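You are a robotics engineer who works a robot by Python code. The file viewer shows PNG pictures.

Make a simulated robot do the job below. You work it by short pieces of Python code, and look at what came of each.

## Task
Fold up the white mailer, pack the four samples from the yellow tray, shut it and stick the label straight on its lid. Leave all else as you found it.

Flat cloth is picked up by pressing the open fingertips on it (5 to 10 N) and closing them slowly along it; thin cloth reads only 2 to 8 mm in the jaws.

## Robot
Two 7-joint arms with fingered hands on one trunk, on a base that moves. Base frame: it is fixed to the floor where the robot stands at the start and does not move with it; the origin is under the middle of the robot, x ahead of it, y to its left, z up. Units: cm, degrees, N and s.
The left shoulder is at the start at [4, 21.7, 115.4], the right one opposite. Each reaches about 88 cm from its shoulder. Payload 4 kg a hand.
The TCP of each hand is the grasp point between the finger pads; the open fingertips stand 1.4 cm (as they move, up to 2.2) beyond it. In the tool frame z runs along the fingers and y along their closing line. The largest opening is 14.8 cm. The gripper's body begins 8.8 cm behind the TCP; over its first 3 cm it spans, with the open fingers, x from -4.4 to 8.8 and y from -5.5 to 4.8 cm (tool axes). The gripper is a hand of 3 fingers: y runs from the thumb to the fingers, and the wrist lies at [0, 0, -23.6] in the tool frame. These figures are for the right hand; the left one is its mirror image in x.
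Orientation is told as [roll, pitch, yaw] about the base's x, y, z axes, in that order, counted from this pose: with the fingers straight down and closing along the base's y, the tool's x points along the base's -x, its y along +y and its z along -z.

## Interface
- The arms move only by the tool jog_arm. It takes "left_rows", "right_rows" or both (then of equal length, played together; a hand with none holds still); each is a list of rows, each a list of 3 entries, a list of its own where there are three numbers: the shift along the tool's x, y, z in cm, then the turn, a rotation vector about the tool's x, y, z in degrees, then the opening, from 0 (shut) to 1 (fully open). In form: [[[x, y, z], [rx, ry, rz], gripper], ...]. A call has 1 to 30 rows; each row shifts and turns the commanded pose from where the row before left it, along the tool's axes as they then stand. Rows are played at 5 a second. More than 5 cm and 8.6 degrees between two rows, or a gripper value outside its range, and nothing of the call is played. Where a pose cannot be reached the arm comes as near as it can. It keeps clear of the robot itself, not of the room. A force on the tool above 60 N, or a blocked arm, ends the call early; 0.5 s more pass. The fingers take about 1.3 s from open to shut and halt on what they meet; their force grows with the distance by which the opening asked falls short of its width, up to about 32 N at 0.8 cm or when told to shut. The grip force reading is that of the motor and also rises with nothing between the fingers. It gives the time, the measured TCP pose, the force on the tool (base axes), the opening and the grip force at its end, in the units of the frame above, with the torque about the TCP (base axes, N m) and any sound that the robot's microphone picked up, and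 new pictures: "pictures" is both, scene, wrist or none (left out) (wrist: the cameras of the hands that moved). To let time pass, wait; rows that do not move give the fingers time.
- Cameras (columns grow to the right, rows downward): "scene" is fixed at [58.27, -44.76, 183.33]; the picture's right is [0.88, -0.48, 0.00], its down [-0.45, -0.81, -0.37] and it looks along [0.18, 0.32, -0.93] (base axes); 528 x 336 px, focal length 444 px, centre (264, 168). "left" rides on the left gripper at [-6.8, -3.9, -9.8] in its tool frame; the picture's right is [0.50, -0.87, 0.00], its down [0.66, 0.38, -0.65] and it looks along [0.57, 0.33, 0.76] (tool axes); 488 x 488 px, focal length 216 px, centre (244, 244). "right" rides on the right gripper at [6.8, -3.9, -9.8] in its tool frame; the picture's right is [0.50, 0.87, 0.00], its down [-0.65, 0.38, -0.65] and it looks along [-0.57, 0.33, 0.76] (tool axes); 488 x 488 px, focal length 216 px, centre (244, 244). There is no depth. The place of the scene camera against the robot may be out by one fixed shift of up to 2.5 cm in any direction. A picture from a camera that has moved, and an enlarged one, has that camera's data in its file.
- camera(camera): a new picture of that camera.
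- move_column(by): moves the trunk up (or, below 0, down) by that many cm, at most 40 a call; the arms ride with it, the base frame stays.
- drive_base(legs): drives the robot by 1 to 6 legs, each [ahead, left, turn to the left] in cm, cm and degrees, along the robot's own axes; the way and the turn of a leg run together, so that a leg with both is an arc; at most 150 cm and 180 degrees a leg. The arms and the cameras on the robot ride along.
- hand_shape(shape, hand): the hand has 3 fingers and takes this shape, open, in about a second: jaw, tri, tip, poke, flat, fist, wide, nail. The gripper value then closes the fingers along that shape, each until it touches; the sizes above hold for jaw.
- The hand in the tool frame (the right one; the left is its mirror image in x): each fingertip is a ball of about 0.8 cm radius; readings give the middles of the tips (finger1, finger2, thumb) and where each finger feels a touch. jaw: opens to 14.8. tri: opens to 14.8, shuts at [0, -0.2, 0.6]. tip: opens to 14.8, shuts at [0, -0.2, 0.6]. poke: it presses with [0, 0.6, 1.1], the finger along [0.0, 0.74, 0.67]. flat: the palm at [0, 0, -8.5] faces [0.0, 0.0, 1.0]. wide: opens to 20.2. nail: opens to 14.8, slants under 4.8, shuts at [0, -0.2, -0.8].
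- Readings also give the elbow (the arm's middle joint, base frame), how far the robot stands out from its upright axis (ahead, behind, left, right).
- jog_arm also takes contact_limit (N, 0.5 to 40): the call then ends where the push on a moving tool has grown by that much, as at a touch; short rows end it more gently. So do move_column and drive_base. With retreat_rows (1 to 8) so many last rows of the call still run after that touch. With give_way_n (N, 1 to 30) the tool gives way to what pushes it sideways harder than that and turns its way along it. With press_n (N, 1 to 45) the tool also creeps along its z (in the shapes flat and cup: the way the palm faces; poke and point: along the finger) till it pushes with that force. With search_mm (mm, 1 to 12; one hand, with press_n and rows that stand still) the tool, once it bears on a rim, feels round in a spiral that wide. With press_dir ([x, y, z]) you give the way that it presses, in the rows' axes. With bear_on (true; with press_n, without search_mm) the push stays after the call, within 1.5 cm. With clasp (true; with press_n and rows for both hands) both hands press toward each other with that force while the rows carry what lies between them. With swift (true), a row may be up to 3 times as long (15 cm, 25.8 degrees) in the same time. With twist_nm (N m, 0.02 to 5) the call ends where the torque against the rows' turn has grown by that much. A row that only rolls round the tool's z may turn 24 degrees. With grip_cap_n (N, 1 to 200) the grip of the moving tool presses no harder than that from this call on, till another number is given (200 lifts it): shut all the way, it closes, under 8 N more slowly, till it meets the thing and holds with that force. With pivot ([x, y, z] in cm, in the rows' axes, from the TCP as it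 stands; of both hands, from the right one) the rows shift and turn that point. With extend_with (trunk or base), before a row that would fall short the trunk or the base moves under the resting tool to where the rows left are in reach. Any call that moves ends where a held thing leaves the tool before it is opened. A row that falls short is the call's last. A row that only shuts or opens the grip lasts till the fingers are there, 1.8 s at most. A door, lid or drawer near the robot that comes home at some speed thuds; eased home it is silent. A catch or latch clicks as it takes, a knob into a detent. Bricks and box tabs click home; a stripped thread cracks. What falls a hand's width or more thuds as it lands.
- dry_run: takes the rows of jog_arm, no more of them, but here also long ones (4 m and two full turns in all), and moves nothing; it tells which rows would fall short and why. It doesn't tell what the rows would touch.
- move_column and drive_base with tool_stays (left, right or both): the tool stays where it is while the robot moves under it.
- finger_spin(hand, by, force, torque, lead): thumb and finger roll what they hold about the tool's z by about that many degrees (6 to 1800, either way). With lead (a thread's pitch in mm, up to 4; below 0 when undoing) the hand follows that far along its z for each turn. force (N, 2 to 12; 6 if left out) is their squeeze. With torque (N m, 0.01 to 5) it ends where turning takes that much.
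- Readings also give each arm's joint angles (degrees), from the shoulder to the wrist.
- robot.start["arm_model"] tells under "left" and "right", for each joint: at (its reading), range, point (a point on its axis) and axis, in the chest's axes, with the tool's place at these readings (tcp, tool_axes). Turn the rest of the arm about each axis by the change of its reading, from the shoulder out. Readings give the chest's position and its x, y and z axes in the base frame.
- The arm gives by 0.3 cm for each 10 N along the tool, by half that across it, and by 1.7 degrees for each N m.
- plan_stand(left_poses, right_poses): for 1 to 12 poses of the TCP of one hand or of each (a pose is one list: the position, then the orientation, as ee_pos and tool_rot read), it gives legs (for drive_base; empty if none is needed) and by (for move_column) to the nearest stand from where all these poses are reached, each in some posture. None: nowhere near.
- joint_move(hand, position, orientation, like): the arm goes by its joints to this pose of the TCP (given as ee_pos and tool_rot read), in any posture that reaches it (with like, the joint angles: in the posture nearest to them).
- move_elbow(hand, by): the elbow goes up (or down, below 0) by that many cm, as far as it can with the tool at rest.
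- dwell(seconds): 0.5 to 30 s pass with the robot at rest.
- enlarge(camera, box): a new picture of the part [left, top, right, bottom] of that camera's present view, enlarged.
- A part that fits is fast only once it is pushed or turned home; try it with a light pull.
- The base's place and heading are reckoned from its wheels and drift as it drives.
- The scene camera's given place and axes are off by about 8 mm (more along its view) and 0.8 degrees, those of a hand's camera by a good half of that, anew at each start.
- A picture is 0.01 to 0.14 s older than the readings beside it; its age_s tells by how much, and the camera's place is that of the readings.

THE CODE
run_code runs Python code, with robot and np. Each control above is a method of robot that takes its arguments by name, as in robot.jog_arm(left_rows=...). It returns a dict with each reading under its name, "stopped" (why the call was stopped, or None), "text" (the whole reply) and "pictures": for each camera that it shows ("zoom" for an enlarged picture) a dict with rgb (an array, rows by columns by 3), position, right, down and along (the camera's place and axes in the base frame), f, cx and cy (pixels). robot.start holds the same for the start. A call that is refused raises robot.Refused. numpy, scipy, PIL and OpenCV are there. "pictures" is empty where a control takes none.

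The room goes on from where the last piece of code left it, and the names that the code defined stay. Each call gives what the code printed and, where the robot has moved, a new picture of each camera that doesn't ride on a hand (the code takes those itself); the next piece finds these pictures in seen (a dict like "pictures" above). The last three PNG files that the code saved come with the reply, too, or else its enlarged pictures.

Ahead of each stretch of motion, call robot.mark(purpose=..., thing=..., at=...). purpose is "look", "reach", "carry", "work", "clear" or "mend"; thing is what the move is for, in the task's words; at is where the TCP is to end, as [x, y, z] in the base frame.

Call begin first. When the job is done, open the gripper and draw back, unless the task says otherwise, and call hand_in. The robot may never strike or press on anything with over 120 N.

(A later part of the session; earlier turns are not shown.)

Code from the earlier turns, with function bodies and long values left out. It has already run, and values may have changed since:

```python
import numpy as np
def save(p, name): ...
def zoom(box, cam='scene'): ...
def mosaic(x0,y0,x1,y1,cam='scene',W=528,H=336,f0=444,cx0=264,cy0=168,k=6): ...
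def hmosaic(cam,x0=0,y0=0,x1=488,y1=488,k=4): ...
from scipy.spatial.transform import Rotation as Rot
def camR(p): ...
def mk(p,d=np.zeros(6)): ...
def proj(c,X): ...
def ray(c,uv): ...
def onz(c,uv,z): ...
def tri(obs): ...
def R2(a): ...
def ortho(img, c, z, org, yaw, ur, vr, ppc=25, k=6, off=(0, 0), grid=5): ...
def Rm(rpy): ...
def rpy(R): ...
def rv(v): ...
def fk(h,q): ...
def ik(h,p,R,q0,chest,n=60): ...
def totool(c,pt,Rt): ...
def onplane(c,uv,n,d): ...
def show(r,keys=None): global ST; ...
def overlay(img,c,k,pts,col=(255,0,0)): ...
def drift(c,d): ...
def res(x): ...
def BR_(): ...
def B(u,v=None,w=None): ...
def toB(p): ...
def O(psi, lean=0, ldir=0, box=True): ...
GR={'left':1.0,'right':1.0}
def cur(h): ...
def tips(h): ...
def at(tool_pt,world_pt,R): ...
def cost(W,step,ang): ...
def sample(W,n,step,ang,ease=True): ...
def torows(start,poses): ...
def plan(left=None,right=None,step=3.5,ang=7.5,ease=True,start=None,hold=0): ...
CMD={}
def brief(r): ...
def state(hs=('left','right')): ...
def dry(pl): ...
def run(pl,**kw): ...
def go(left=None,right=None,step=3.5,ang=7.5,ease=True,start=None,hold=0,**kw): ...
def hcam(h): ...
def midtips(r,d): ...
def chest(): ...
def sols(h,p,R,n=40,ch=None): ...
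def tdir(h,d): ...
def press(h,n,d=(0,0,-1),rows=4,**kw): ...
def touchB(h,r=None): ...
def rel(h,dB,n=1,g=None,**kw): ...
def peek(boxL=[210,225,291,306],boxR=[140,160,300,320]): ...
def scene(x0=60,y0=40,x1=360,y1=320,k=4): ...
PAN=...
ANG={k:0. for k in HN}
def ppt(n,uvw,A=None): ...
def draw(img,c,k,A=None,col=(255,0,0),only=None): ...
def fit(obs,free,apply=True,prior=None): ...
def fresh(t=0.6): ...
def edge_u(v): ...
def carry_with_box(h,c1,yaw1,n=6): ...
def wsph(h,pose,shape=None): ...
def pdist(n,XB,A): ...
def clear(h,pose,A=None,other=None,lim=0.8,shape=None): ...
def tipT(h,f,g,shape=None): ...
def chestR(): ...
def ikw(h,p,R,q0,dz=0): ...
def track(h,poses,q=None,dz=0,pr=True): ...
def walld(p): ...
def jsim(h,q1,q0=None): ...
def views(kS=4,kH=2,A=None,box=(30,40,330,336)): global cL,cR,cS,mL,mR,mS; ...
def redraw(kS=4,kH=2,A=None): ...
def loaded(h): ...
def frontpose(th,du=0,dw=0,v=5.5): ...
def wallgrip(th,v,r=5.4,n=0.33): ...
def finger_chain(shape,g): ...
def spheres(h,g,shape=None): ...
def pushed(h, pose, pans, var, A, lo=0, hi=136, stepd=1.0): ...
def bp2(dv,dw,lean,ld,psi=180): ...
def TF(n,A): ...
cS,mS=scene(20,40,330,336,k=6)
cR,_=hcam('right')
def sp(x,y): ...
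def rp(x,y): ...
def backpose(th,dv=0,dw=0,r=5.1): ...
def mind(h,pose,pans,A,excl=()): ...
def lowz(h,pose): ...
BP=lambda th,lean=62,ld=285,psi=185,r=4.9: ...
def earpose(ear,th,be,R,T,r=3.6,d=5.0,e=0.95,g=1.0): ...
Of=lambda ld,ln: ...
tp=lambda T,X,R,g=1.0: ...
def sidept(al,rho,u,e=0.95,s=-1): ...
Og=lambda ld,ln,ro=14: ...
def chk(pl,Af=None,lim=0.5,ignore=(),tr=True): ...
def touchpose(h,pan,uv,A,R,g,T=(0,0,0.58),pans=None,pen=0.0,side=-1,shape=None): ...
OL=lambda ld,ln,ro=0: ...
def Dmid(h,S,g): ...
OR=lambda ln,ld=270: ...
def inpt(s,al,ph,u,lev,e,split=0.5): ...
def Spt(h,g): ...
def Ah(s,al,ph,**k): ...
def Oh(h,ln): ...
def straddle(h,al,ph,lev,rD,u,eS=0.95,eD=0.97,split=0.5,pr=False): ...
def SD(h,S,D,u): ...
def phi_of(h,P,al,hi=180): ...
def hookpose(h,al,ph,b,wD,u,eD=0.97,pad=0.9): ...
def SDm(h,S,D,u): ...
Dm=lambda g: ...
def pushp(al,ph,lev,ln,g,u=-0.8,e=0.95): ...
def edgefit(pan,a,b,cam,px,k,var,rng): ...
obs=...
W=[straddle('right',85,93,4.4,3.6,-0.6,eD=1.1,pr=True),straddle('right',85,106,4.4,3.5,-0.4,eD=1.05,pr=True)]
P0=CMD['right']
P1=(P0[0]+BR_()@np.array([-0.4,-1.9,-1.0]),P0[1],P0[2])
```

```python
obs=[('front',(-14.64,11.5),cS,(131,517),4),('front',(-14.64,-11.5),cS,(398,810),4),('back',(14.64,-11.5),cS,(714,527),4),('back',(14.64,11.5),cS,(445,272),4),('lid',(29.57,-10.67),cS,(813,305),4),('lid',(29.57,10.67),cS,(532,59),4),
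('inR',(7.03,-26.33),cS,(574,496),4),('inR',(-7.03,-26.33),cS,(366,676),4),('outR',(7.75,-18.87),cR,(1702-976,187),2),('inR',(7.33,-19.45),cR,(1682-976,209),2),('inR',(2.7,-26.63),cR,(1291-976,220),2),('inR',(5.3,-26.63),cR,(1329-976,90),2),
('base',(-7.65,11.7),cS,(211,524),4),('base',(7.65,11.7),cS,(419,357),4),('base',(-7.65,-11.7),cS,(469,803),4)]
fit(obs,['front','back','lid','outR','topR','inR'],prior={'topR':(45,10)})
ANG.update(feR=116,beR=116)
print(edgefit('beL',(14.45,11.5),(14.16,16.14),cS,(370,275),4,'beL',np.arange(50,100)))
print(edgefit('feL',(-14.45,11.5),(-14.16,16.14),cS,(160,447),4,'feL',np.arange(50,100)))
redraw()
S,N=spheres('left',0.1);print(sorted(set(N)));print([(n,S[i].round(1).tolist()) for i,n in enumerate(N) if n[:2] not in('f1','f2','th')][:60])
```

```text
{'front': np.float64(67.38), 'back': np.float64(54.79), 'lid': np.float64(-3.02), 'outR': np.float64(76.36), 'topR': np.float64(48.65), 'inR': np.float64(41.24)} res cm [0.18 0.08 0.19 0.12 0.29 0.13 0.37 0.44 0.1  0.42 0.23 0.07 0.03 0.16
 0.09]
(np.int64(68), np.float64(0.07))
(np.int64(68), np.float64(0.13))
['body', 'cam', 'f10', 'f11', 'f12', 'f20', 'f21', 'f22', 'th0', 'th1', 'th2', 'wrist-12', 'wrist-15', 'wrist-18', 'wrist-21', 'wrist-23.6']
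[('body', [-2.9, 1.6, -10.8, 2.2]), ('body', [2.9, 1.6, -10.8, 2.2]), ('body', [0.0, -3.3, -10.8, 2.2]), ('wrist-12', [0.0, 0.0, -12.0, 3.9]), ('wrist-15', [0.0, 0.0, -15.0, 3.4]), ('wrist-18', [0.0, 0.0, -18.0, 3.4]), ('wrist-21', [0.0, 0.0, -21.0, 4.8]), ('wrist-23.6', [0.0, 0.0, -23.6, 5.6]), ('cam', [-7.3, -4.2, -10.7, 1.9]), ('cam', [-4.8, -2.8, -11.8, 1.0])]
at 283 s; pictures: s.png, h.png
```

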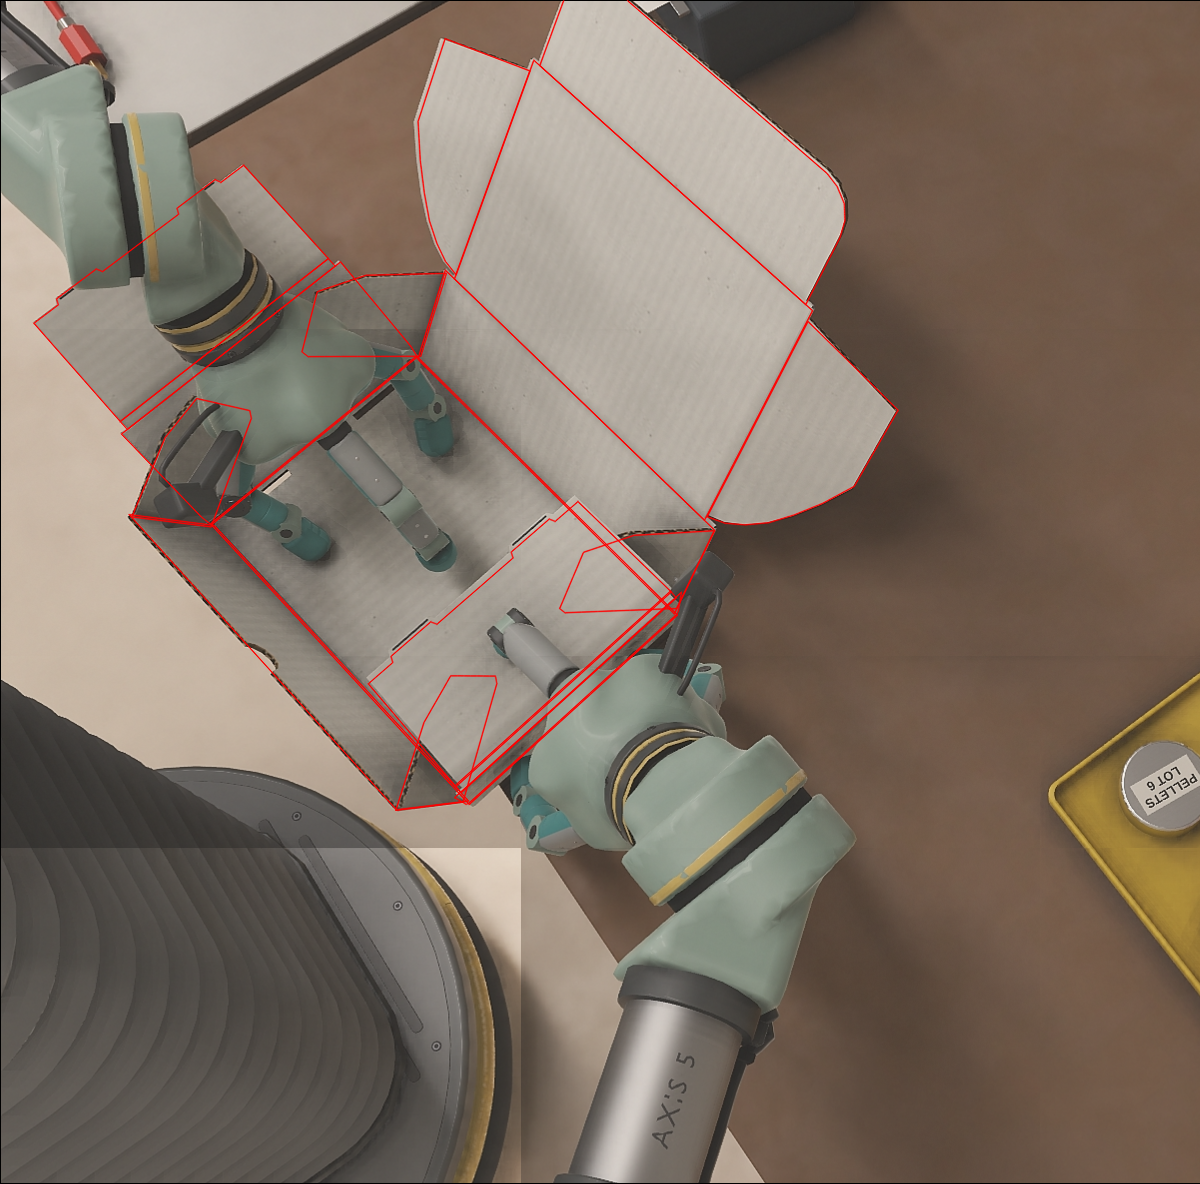

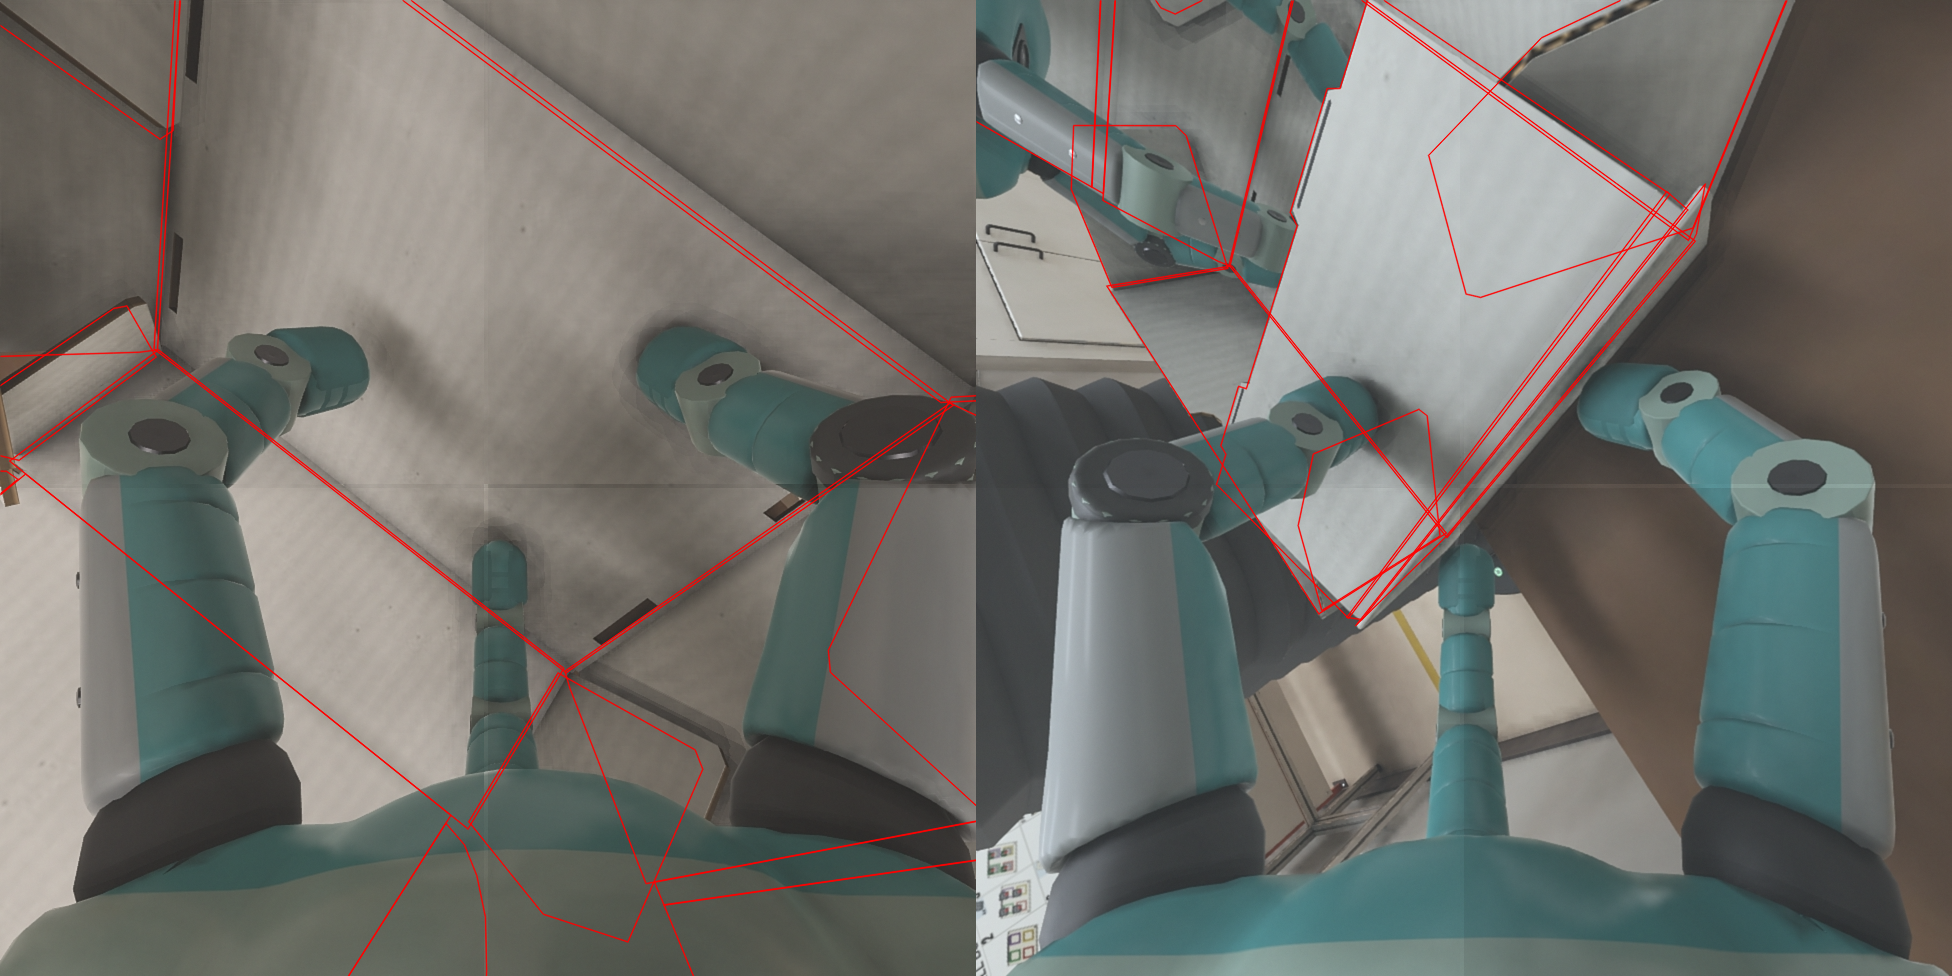

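```python
def earp(pan,th,be,r,n,gam,g,obl=10,back=0.0):
    # left hand pinching a left ear: f1 inside, thumb+f2 outside
    wall='back' if pan[0]=='b' else 'front';sg=1 if wall=='back' else -1
    A=dict(ANG,**{wall:th,pan:be});Rp,t=TF(pan,A);X=ppt(pan,(sg*(7.65+r),11.5+n,-0.1),A)
    er=Rp[:,0]*sg;en=Rp[:,1];nin=Rp[:,2]
    z=-(er*np.cos(np.radians(gam))+en*np.sin(np.radians(gam)))
    o=np.radians(obl);z2=z*np.cos(o)+nin*np.sin(o);f=nin*np.cos(o)-z*np.sin(o)
    # tool: f1 direction (left hand) is (-cos30, sin30)
    a=np.array([-np.cos(np.radians(30)),0.5,0]);Tm=np.column_stack([a,np.cross([0,0,1],a),[0,0,1]]);Wm=np.column_stack([f,np.cross(z2,f),z2])
    R=BR_()@Wm@Tm.T
    return (at(a*0.15+[0,0,0.58+back],B(X),R),R,g)
E0=earp('beL',54.8,68,3.6,5.2,22,0.38,obl=0)
print(toB(E0[0]).round(1),(E0[1][:,2]@BR_()).round(2),np.degrees(Rot.from_matrix(cur('left')[1].T@E0[1]).magnitude()))
q=None
for th,be,g,bk,ob in [(54.8,68,.38,4,0),(54.8,68,.38,0,0),(54.8,68,0.02,0,0),(66,76,.02,0,4),(78,84,.02,0,8),(90,88,.02,0,10),(90,88,.3,0,10),(80,80,.35,4,10)]:
    P=earp('beL',th,be,3.6,5.2,22,g,ob,bk);print(th,be,toB(P[0]).round(1),(P[1][:,2]@BR_()).round(2),clear('left',P,dict(back=th,beL=be),cur('right'),lim=0.8));q=track('left',[P],q)
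pr=cur('right')
for du in (0,-0.7,-1.5):
    P=(pr[0]+BR_()@[du,0,0.3],pr[1],pr[2]);print(du,clear('right',P,dict(back=91,lid=0,beR=80),None,lim=1.5))
```

```text
[ 6.  13.7  6.1] [-0.25 -0.14 -0.96] 27.238072570905103
54.8 68 [ 7.  14.2 10. ] [-0.25 -0.14 -0.96] 
[  81   28  -91   83  131 -101   44] err 0.0 elbow [ 36  40 122] wall 102
54.8 68 [ 6.  13.7  6.1] [-0.25 -0.14 -0.96] th2~outL -0.2i, th2~topL -0.2i, th2~inL -0.2i, f20~wingL 0.3i
[ 77  27 -91  83 126 -98  43] err 0.0 elbow [ 36  39 119] wall 101
54.8 68 [ 6.  13.7  6.1] [-0.25 -0.14 -0.96] f22~beL -0.4o
[ 77  27 -91  83 126 -98  43] err 0.0 elbow [ 36  39 119] wall 101
66 76 [ 4.6 13.   5.8] [-0.06 -0.16 -0.99] th2~beL -0.5o
[ 78  31 -93  98 110 -89  59] err 0.0 elbow [ 35  41 120] wall 103
78 84 [ 3.3 12.3  5. ] [ 0.16 -0.18 -0.97] f22~beL -0.5o
[ 76  32 -96 112  90 -85  80] err 0.0 elbow [ 34  42 119] wall 104
90 88 [ 2.3 11.9  4. ] [ 0.36 -0.19 -0.91] th0~feL -0.2o, f22~beL -0.5o, th1~outL 0.4i, th0~topL 0.8i
[  73   32 -100  121   71  -91   99] err 0.0 elbow [ 34  42 117] wall 104
90 88 [ 2.3 11.9  4. ] [ 0.36 -0.19 -0.91] th1~feL -0.5o, f22~beL 0.6o, th2~outL -0.5i, th0~topL 0.2i, th0~inL 0.4i
[  73   32 -100  121   71  -91   99] err 0.0 elbow [ 34  42 117] wall 104
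80 80 [ 2.5 13.6  8.7] [ 0.17 -0.24 -0.96] 
[ 81  37 -97 118  91 -82  77] err 0.0 elbow [ 33  45 122] wall 107
0 f12~beR 0.7o, f12~outR 0.0o, f12~topR 1.1o, th2~inR -0.1o
-0.7 f12~beR 0.5o, f12~outR 0.0o, f12~topR 1.1o, th2~inR -0.1o
-1.5 f12~beR 0.4o, f12~outR 0.0o, f12~topR 1.1o, th2~inR -0.1o
at 283 s; pictures: none, as the robot has not moved
```

```python
res=[]
others=[n for n in PAN if n not in('beL','base')]
for r_ in (3.6,4.2,4.8):
  for n_ in (4.0,4.6,5.2):
    for gam in (8,15,22,30):
      for ob in (-10,0,10):
        for rigid in (1,0.6):
          m=[]
          for th,be,g in [(54.8,68,.3),(72,80,.02),(90,90,.02),(88,90,.22)]:
            P=earp('beL',th,be,r_,n_,gam-(th-54.8)*(1-rigid),g,ob);m.append(mind('left',P,others,dict(back=th,beL=be,lid=-1)))
          res.append((round(min(m),2),r_,n_,gam,ob,rigid,np.round(m,1).tolist()))
res.sort(reverse=True)
for x in res[:25]:print(x)
```

```text
(np.float64(0.69), 4.8, 4.6, 30, -10, 0.6, [0.7, 1.7, 1.1, 0.8])
(np.float64(0.58), 4.8, 5.2, 22, -10, 0.6, [0.8, 1.5, 1.1, 0.6])
(np.float64(0.57), 4.2, 5.2, 22, -10, 0.6, [0.6, 1.4, 1.0, 0.6])
(np.float64(0.52), 4.8, 5.2, 30, -10, 0.6, [0.7, 2.2, 0.7, 0.5])
(np.float64(0.52), 4.8, 4.6, 30, 0, 0.6, [0.5, 1.4, 0.7, 0.5])
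(np.float64(0.42), 4.8, 5.2, 22, 0, 0.6, [0.4, 1.2, 1.0, 0.5])
(np.float64(0.42), 4.2, 5.2, 22, 0, 0.6, [0.4, 1.2, 0.7, 0.5])
(np.float64(0.35), 4.2, 4.6, 30, -10, 0.6, [0.4, 1.6, 0.8, 0.5])
(np.float64(0.28), 4.2, 5.2, 22, 10, 0.6, [0.3, 1.1, 0.6, 0.6])
(np.float64(0.27), 3.6, 5.2, 22, -10, 0.6, [0.3, 1.4, 0.8, 0.6])
(np.float64(0.25), 4.8, 4.6, 22, -10, 1, [0.3, 1.5, 0.6, 0.3])
(np.float64(0.24), 4.8, 4.6, 30, 10, 0.6, [0.2, 1.1, 0.7, 0.5])
(np.float64(0.21), 4.2, 4.0, 30, -10, 0.6, [0.3, 1.1, 0.6, 0.2])
(np.float64(0.19), 4.8, 5.2, 30, 10, 0.6, [0.3, 1.7, 0.2, 0.2])
(np.float64(0.18), 4.2, 4.6, 30, 0, 0.6, [0.2, 1.4, 0.5, 0.2])
(np.float64(0.17), 4.8, 5.2, 15, -10, 1, [0.2, 1.4, 0.7, 0.7])
(np.float64(0.17), 4.8, 4.0, 30, -10, 0.6, [0.2, 1.1, 0.6, 0.2])
(np.float64(0.16), 4.2, 5.2, 15, -10, 1, [0.2, 1.4, 0.5, 0.3])
(np.float64(0.15), 4.8, 5.2, 30, 0, 0.6, [0.6, 2.0, 0.2, 0.2])
(np.float64(0.14), 4.2, 5.2, 30, -10, 0.6, [0.4, 1.9, 0.4, 0.1])
(np.float64(0.13), 3.6, 5.2, 15, 10, 0.6, [0.1, 0.8, 0.3, 0.4])
(np.float64(0.12), 4.8, 4.0, 30, -10, 1, [0.2, 1.7, 0.5, 0.1])
(np.float64(0.1), 4.8, 5.2, 22, 10, 0.6, [0.1, 1.0, 0.8, 0.5])
(np.float64(0.1), 3.6, 5.2, 22, 0, 0.6, [0.1, 1.2, 0.4, 0.2])
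(np.float64(0.09), 4.2, 4.0, 30, 0, 0.6, [0.1, 0.8, 0.5, 0.1])
at 283 s; pictures: none, as the robot has not moved
```

```python
EP=lambda th,be,g,bk=0,pan='beL',gam=18,r=4.4,n=5.1,ob=-4:earp(pan,th,be,r,n,gam,g,ob,bk)
pl_=cur('left');pre=EP(54.8,68,0.32,3.9)
up=(pl_[0]+BR_()@[0.3,0.3,5.0],pl_[1],0.5)
mid=(B(3.6,9.5,11.0),Rot.from_matrix([pl_[1],pre[1]]).mean([1,1.5]).as_matrix(),0.38)
prr=cur('right');Lr=loaded('right')['right']
PRh=(Lr[0]+BR_()@[-0.5,-0.1,0.55],Lr[1],Lr[2])
pl=plan(left=[up,mid,pre],right=[PRh],start={'left':loaded('left')['left'],'right':Lr},step=2.5,ang=7)
chk({'left':pl['left']},lim=0.5,ignore=('base',))
for th,be,g in [(54.8,68,.32),(72,80,0),(90,89,0),(88,89,.22)]:print(th,clear('left',EP(th,be,g),dict(back=th,beL=be,lid=-1),prr,lim=0.6))
```

```text
0 L [0.1 3.7 2.5] f22~table 0.2
{'left': array([  83,   23,  -92,   75,  136, -109,   46])}
54.8 f20~wingL 0.0i
72 f22~beL -0.5o
90 th0~feL 0.1i, f22~beL -0.5o
88 th0~feL -0.1i, f22~beL 0.3o
at 283 s; pictures: none, as the robot has not moved
```

```python
EP=lambda th,be,g,bk=0,pan='beL',gam=23,r=4.4,n=5.1,ob=-3:earp(pan,th,be,r,n,gam,g,ob,bk)
pre=EP(54.8,68,0.32,3.6)
print(clear('left',EP(54.8,68,.32),None,prr,lim=0.8),'|',clear('left',pre,None,prr,lim=0.8))
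mid=(B(3.6,9.5,11.0),Rot.from_matrix([pl_[1],pre[1]]).mean([1,1.5]).as_matrix(),0.38)
robot.mark(purpose='reach',thing='back-left ear of the mailer',at=EP(54.8,68,0.32)[0].round(1).tolist())
r=go(left=[up,mid,pre],right=[PRh],start={'left':loaded('left')['left'],'right':Lr},step=2.5,ang=7,hold=1)
state();views()
```

```text
f22~beL 0.7o, th2~outL 0.6i, th2~topL 0.5i, th2~inL 0.5i, f20~wingL 0.7i | 
rows 11 | every row is in reach
t 286.4 stopped None ['right_touch: [-, -, [0.0, -4.0, 1.12]]', "left joints allow a turn about the tool's z of: [250.0, -160.0]", "right joints allow a turn about the tool's z of: [260.0, -70.0]"]
   left err [-0.12  0.43 -0.73] 0.3
   right err [ 0.11 -0.48 -0.5 ] 1.4
left tcpB [ 7.16 14.39  9.52] rot [-4.0, -13.6, -122.8] F [-0.8 -0.9 -0.4] gap 4.66 gf 0.1 
   tipsB [[6.05, 11.43, 9.45], [10.05, 14.84, 8.19], [5.03, 16.71, 9.11]] tool [[-2.68, 1.56, 0.62], [2.73, 1.59, 0.6], [0.0, -3.11, 0.64]] 
   q [81.3, 28.3, -90.4, 85.9, 128.4, -102.1, 47.6] elbow [36.6, 40.42, 121.85]
right tcpB [ -0.88 -13.31   5.84] rot [-42.8, 0.7, -163.6] F [ 0.9 -0.2  1.9] gap 7.21 gf 0.1 
   tipsB [[2.96, -14.52, 3.95], [-4.66, -14.52, 3.87], [-0.86, -9.86, 8.36]] tool [[3.82, 2.21, 0.6], [-3.81, 2.2, 0.59], [0.05, -4.24, 0.5]] 
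   q [59.2, 52.2, -75.0, 93.6, -89.2, 73.1, -92.7] elbow [36.0, -45.82, 115.06]
at 286 s; pictures: scene, s.png, h.png
```

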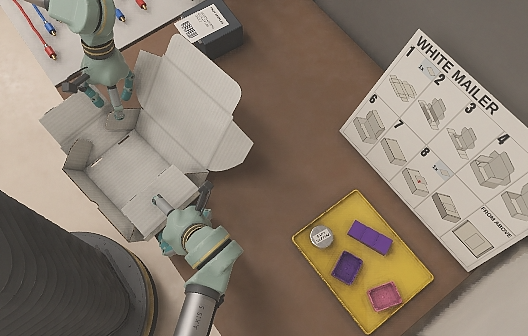

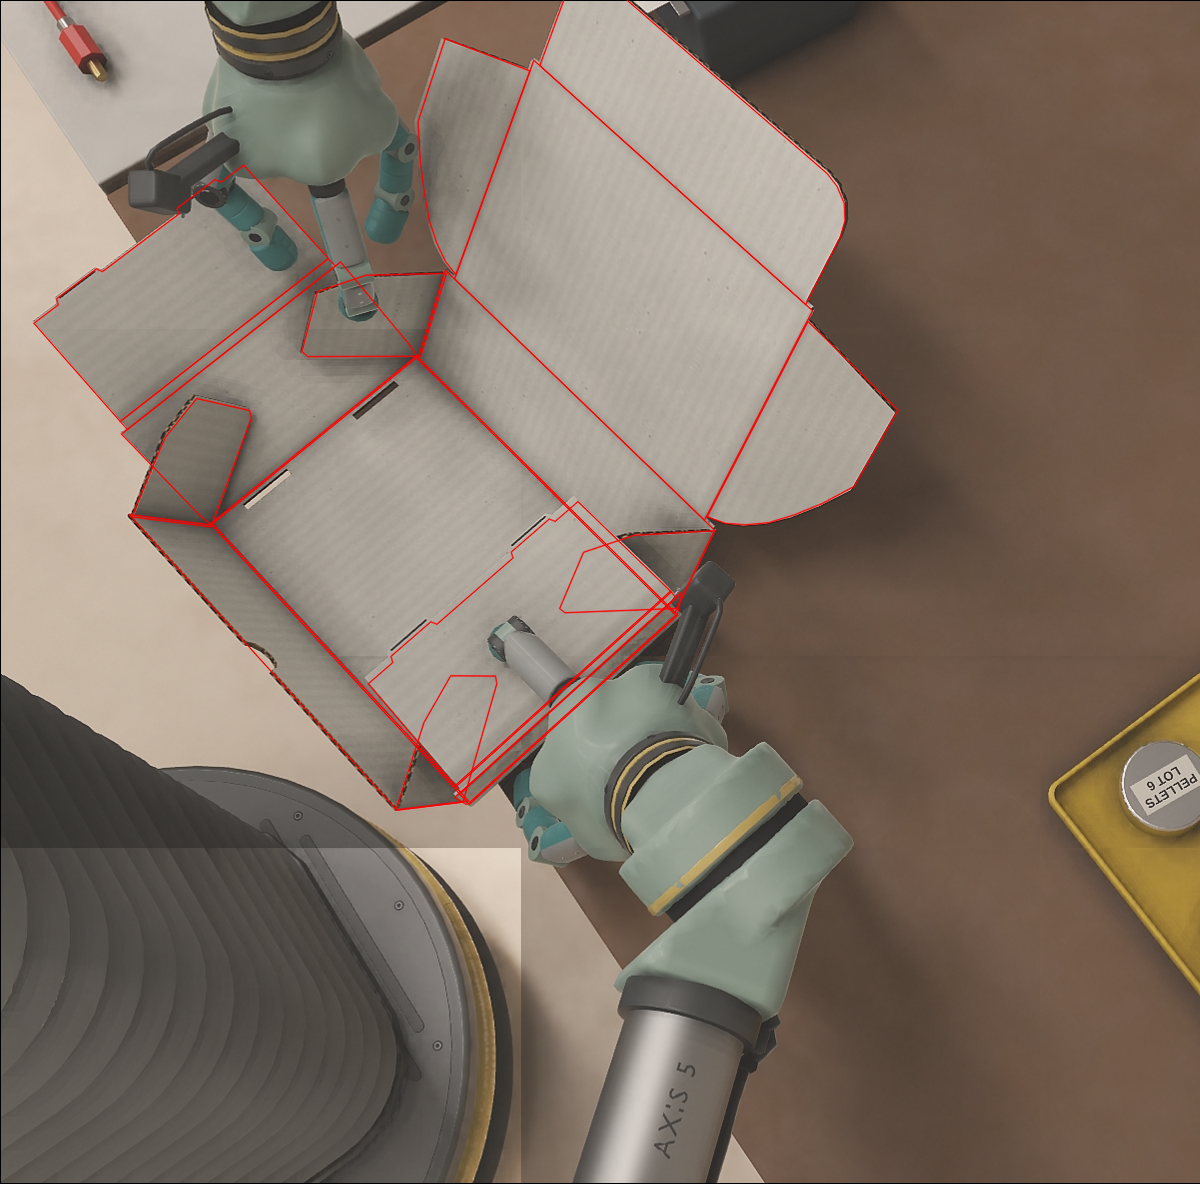

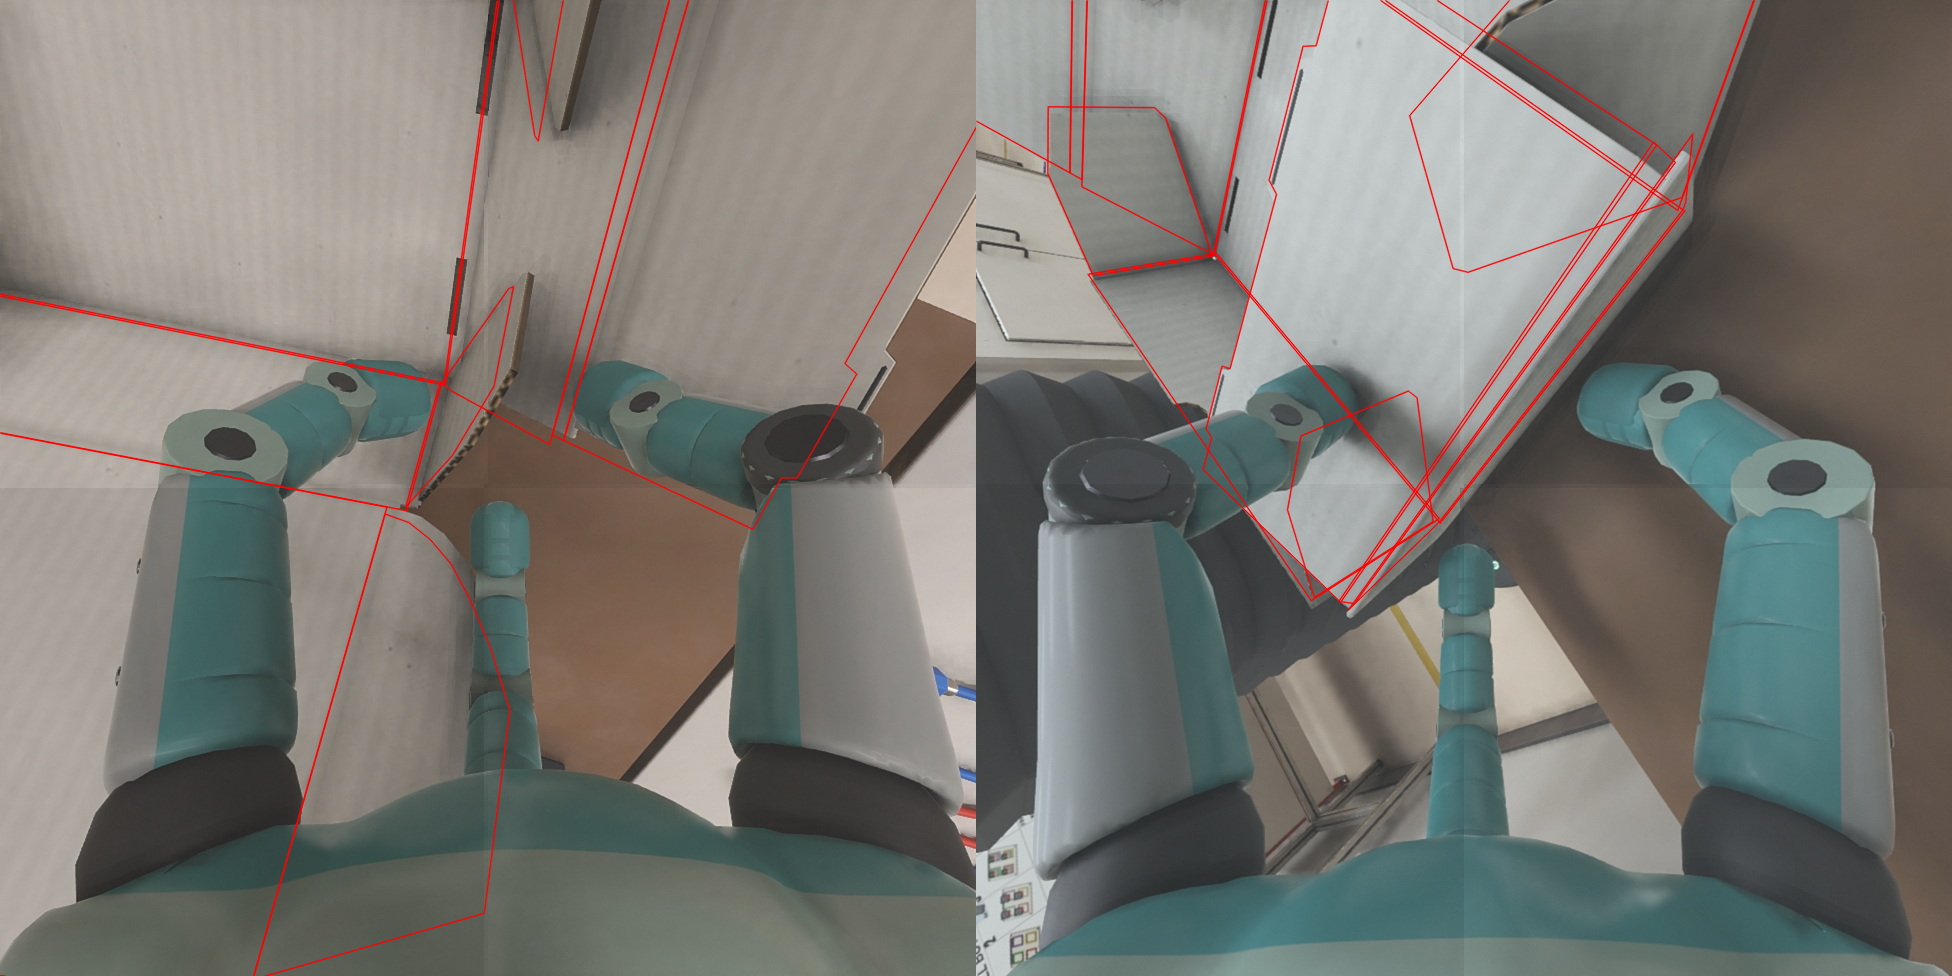

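```python
sh=BR_()@[0,0.25,0]
S_=lambda P:(P[0]+sh,P[1],P[2])
prr=cur('right');PRh=(prr[0]+BR_()@[-0.1,0.2,-0.3],prr[1],prr[2])
r=go(left=[S_(EP(54.8,68,0.3))],right=[PRh],step=1.5,ang=7);assert not r['stopped']
r=robot.jog_arm(left_rows=[[[0,0,0],[0,0,0],0]],grip_cap_n=28);GR['left']=0;brief(r);assert not r['stopped']
state()
W=[S_(EP(66,75,0,gam=21.5)),S_(EP(78,82,0,gam=20)),S_(EP(90,88,0,gam=19))]
robot.mark(purpose='work',thing='back wall of the mailer (bring it upright)',at=W[-1][0].round(1).tolist())
r=go(left=W,start={'left':(CMD['left'][0],CMD['left'][1],0)},step=0.8,ang=4,hold=2,contact_limit=20)
state();ANG.update(back=88,beL=88,beR=80);views()
```

```text
rows 4 | every row is in reach
t 287.8 stopped None ['left_touch: [-, [5.2, 3.24, -2.86], -]', 'right_touch: [-, -, [-0.03, -4.29, 1.11]]', "left joints allow a turn about the tool's z of: [250.0, -160.0]", "right joints allow a turn about the tool's z of: [260.0, -80.0]"]
   left err [ 0.06  0.13 -0.08] 0.3
   right err [ 0.1  -0.02  0.2 ] 0.2
t 289.9 stopped None ['left_mean force: [-0.14, 0.09, 0.34]', 'left_touch: [[-0.48, 0.2, 0.51], -, -]', 'right_mean force: [0.94, -0.35, 5.89]', 'right_touch: [-, -, [-0.01, -4.21, 1.16]]', "left joints allow a turn about the tool's z of: [250.0, -160.0]"]
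left tcpB [ 6.5  13.76  6.67] rot [-4.0, -13.6, -122.8] F [-0.1 -0.4 -0.8] gap 0.23 gf 27.8 
   tipsB [[6.22, 12.8, 6.37], [6.97, 13.78, 6.08], [5.97, 14.19, 6.26]] tool [[-0.74, 0.58, 0.45], [0.5, 0.33, 0.47], [-0.02, -0.64, 0.48]] 
   q [78.1, 27.4, -90.5, 85.6, 124.5, -99.5, 46.9] elbow [36.89, 39.67, 119.98]
right tcpB [ -0.87 -13.08   5.79] rot [-43.0, 0.9, -163.5] F [0.2 0.  6.1] gap 7.24 gf 0.0 
   tipsB [[2.98, -14.28, 3.91], [-4.65, -14.29, 3.8], [-0.93, -9.49, 8.34]] tool [[3.82, 2.21, 0.6], [-3.81, 2.2, 0.59], [-0.01, -4.36, 0.59]] 
   q [58.8, 51.9, -74.9, 93.5, -89.1, 72.8, -92.7] elbow [35.96, -45.94, 114.47]
rows 13 | every row is in reach
t 292.9 stopped None ['left_mean force: [-1.39, 0.04, 3.2]', 'left_touch: [[-0.39, 0.33, 0.46], -, -]', 'right_mean force: [0.54, 0.46, 5.87]', 'right_touch: [-, -, [-0.07, -4.23, 1.13]]', "left joints allow a turn about the tool's z of: [280.0, -60.0]"]
   left err [-0.   -0.15  0.2 ] 0.3
left tcpB [ 2.36 11.9   5.05] rot [15.5, 11.7, -103.3] F [-0.7  0.9  3.3] gap 0.23 gf 27.7 
   tipsB [[2.62, 10.98, 4.63], [2.86, 12.26, 4.72], [1.99, 12.24, 4.43]] tool [[-0.74, 0.58, 0.45], [0.48, 0.13, 0.49], [-0.02, -0.64, 0.48]] 
   q [81.6, 22.8, -106.0, 117.2, 87.7, -102.2, 109.8] elbow [38.07, 36.87, 121.24]
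right tcpB [ -0.92 -13.17   5.74] rot [-42.9, 0.8, -163.5] F [0.2 0.  6.1] gap 7.27 gf 0.0 
   tipsB [[2.93, -14.37, 3.85], [-4.7, -14.39, 3.76], [-0.93, -9.46, 8.4]] tool [[3.82, 2.21, 0.6], [-3.81, 2.2, 0.59], [0.04, -4.52, 0.58]] 
   q [58.8, 51.9, -74.9, 93.6, -89.2, 72.8, -92.6] elbow [35.96, -45.94, 114.47]
at 293 s; pictures: scene, s.png, h.png
```

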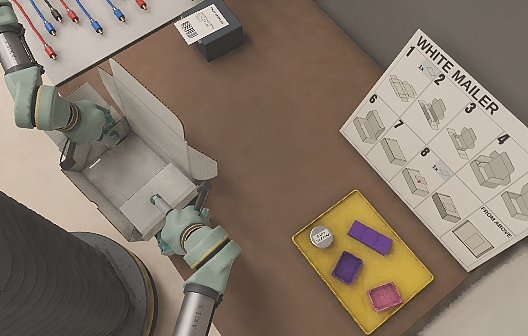

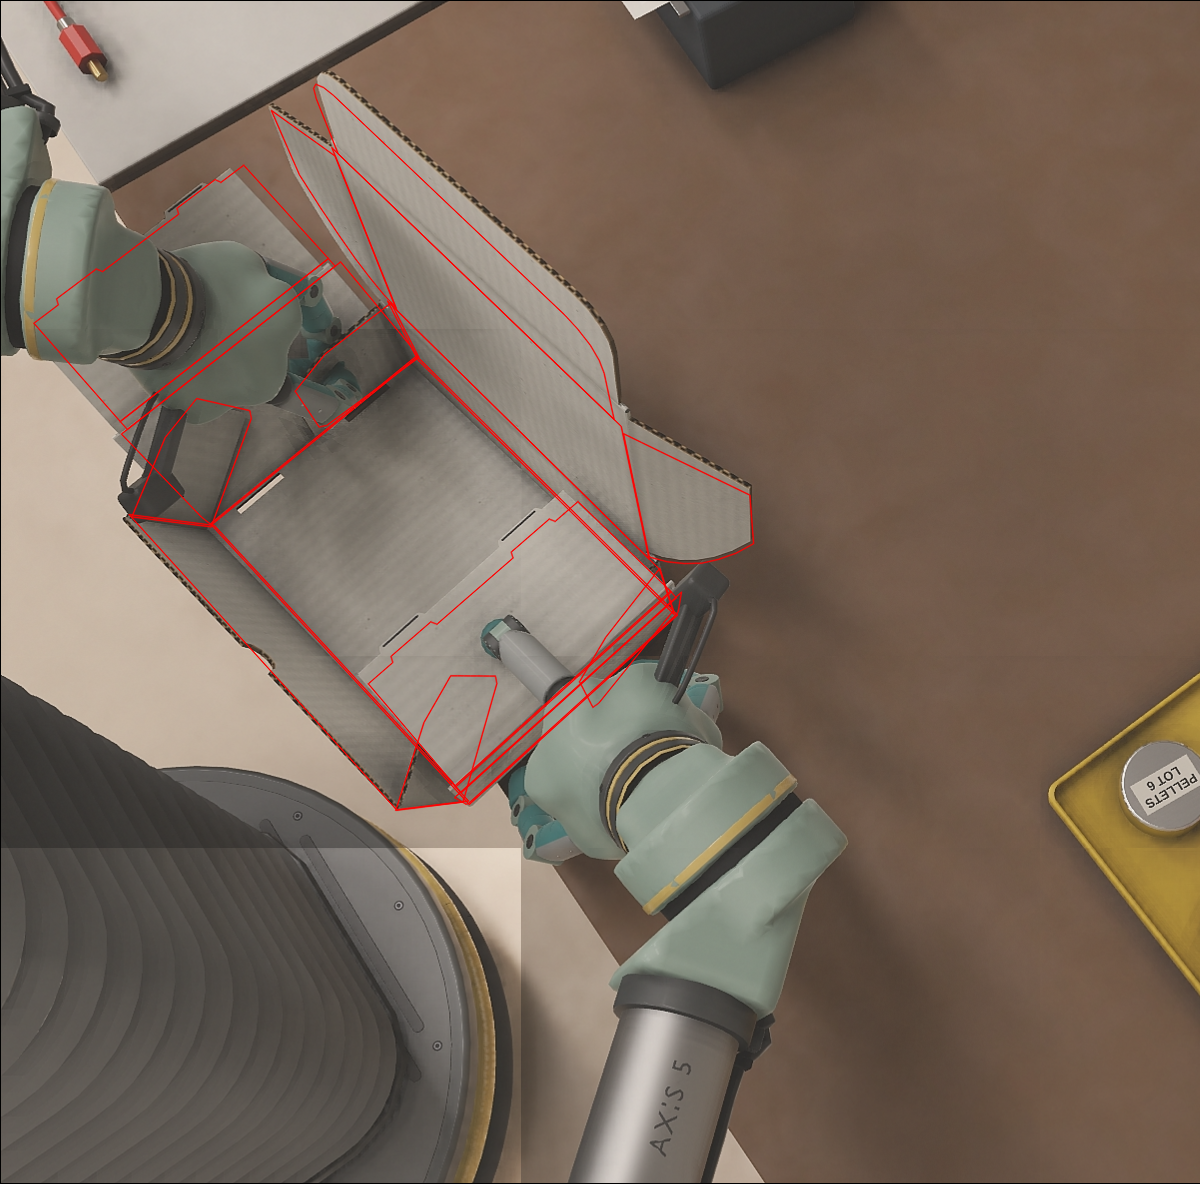

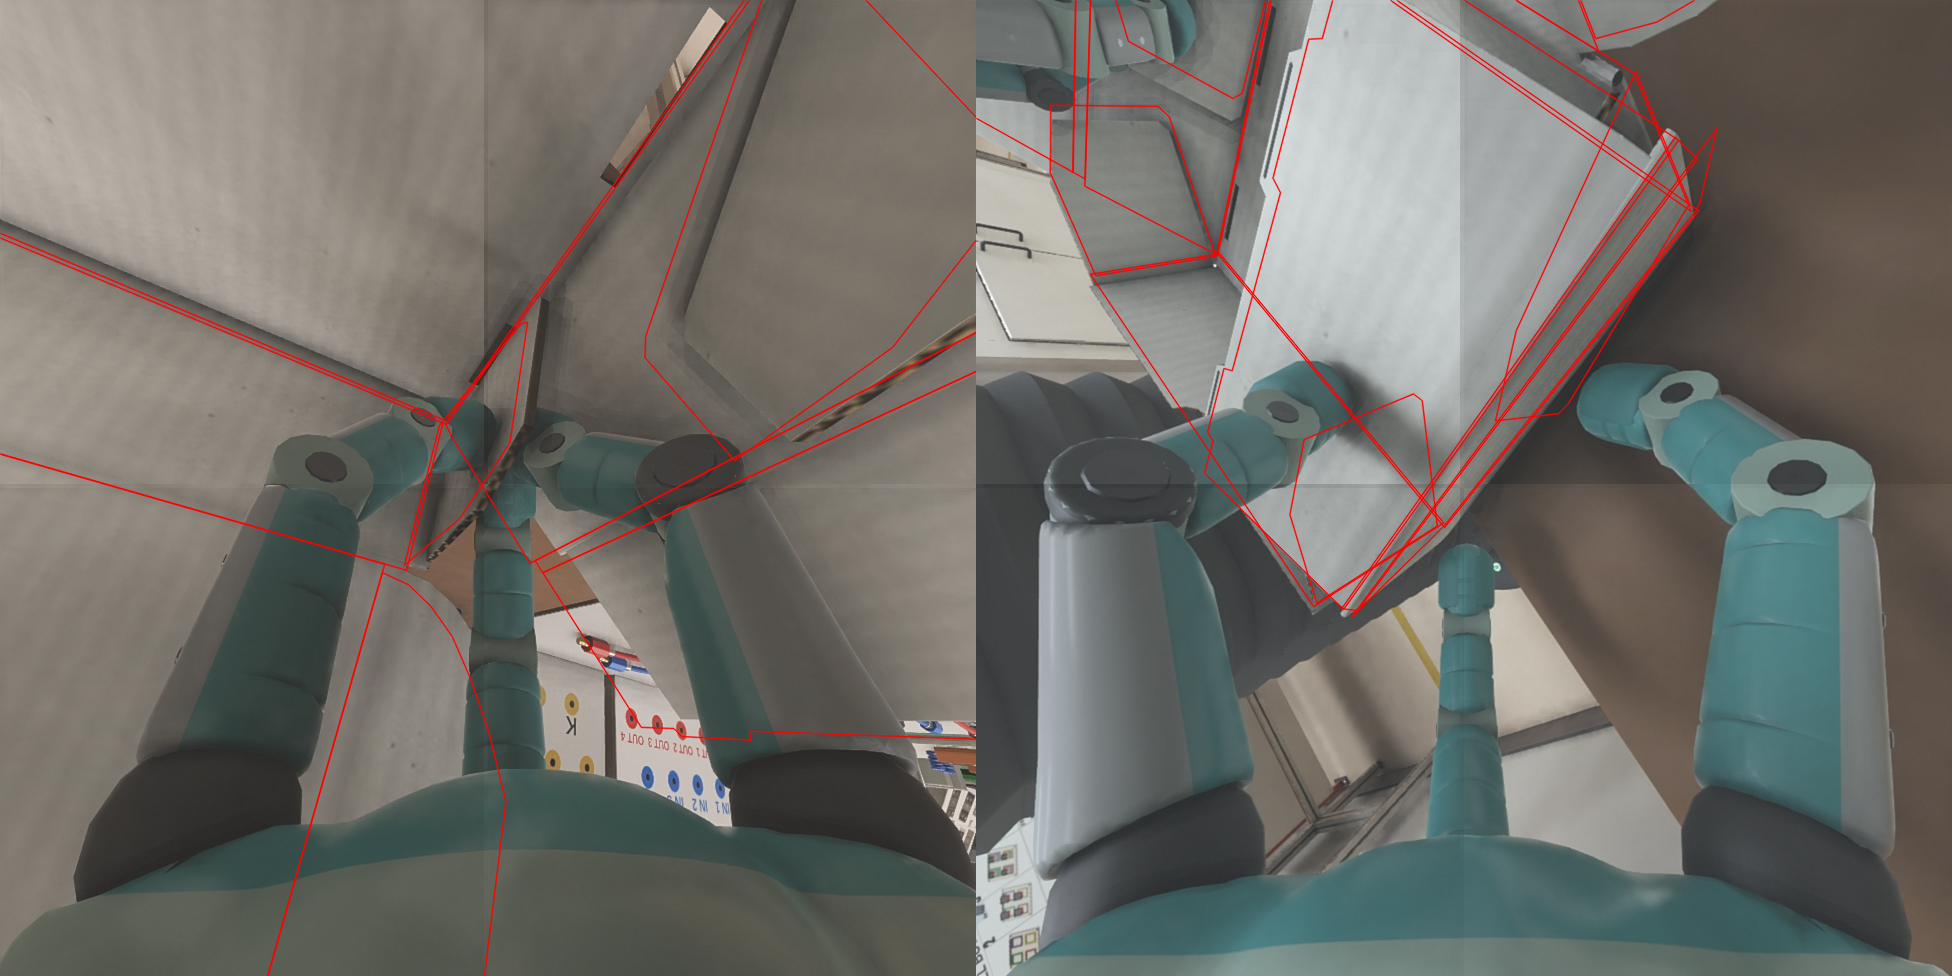

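```python
obs=[('front',(-14.64,11.5),cS,(124,520),4),('front',(-14.64,-11.5),cS,(396,809),4),('lid',(29.57,-10.67),cS,(628,408),4),('wingL',(26.73,16.8),cS,(272,104),4),('back',(14.64,11.5),cS,(385,303),4),
('inR',(7.03,-26.33),cS,(563,491),4),('inR',(-7.03,-26.33),cS,(358,673),4),('outR',(7.75,-18.87),cR,(1670-976,129),2),('inR',(7.33,-19.45),cR,(1650-976,153),2),('inR',(2.7,-26.63),cR,(1261-976,182),2),('inR',(5.3,-26.63),cR,(1288-976,54),2),
('base',(-7.65,11.7),cS,(204,529),4),('base',(7.65,11.7),cS,(411,361),4),('base',(-7.65,-11.7),cS,(467,803),4),('inL',(7.03,26.33),cS,(232,168),4),('outL',(-7.75,18.87),cS,(114,439),4)]
fit(obs,['x','y','yaw','front','back','lid','outR','topR','inR','outL'],prior={'topR':(45,10)})
redraw()
res=[]
others=[n for n in PAN if n not in('feL','base')]
for r_ in (3.8,4.4,4.8):
  for n_ in (4.0,4.6,5.2):
    for gam in (0,8,15,22):
      for ob in (-8,0,8):
          m=[]
          for th,be,g in [(ANG['front'],68,.3),(78,80,.02),(90,90,.02),(88,90,.22)]:
            P=earp('feL',th,be,r_,n_,gam,g,ob);m.append(mind('left',P,others,dict(front=th,feL=be,back=80,beL=70,lid=-1)))
          res.append((round(min(m),2),r_,n_,gam,ob,np.round(m,1).tolist()))
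res.sort(reverse=True)
for x in res[:12]:print(x)
for gam in (0,8,15,22):
    print(gam);track('left',[earp('feL',67,68,4.4,4.6,gam,.3,0,4),earp('feL',67,68,4.4,4.6,gam,.3,0),earp('feL',90,88,4.4,4.6,gam,.3,0)])
```

```text
{'x': np.float64(49.31), 'y': np.float64(1.09), 'yaw': np.float64(16.9), 'front': np.float64(68.88), 'back': np.float64(85.49), 'lid': np.float64(-3.16), 'outR': np.float64(79.49), 'topR': np.float64(52.61), 'inR': np.float64(35.05), 'outL': np.float64(44.33)} res cm [0.16 0.12 0.3  0.16 0.16 0.41 0.46 0.13 0.46 0.09 0.23 0.05 0.2  0.27
 0.06 0.07]
(np.float64(1.07), 4.8, 4.6, 0, -8, [1.1, 1.3, 1.3, 1.1])
(np.float64(0.99), 4.8, 4.0, 0, 0, [1.0, 1.1, 1.1, 1.1])
(np.float64(0.98), 4.8, 4.6, 0, 0, [1.0, 1.5, 1.5, 1.1])
(np.float64(0.92), 4.8, 4.0, 8, -8, [0.9, 1.2, 1.2, 1.0])
(np.float64(0.87), 4.4, 4.6, 0, -8, [0.9, 1.2, 1.2, 1.0])
(np.float64(0.85), 4.8, 4.0, 0, 8, [0.9, 1.3, 1.3, 1.3])
(np.float64(0.84), 4.8, 4.6, 0, 8, [0.8, 1.7, 1.3, 0.9])
(np.float64(0.81), 4.8, 4.6, 8, -8, [0.9, 1.7, 1.2, 0.8])
(np.float64(0.79), 4.8, 4.0, 0, -8, [0.9, 0.9, 0.9, 0.8])
(np.float64(0.77), 4.8, 5.2, 0, -8, [1.1, 1.8, 1.3, 0.8])
(np.float64(0.76), 4.8, 4.0, 8, 0, [0.8, 1.3, 1.3, 1.1])
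(np.float64(0.75), 4.4, 4.0, 0, -8, [0.9, 0.8, 0.8, 0.8])
0
[  90   17 -113  141   93 -114  167] err 0.0 elbow [ 40  34 125] wall 95
[  83   20 -113  136   86 -113  161] err 0.0 elbow [ 39  35 121] wall 97
[  81   25 -102  115  104  -95  102] err 0.0 elbow [ 38  38 121] wall 100
8
[  88   25 -106  139   94 -105  151] err 0.0 elbow [ 38  38 125] wall 100
[  81   26 -107  134   87 -104  147] err 0.0 elbow [ 37  39 121] wall 100
[  80   26 -100  108  113  -94   93] err 0.0 elbow [ 37  38 120] wall 100
15
[  86   30 -102  135   97  -98  137] err 0.0 elbow [ 36  41 124] wall 103
[  80   30 -103  131   90  -97  135] err 0.0 elbow [ 36  41 120] wall 103
[ 79  25 -99 102 121 -95  86] err 0.0 elbow [ 37  38 120] wall 100
22
[ 84  34 -98 130 102 -93 125] err 0.0 elbow [ 35  43 123] wall 105
[ 78  33 -99 127  95 -92 124] err 0.0 elbow [ 35  43 120] wall 105
[ 79  24 -98  95 130 -97  80] err 0.0 elbow [ 38  38 119] wall 99
at 293 s; pictures: s.png, h.png
```

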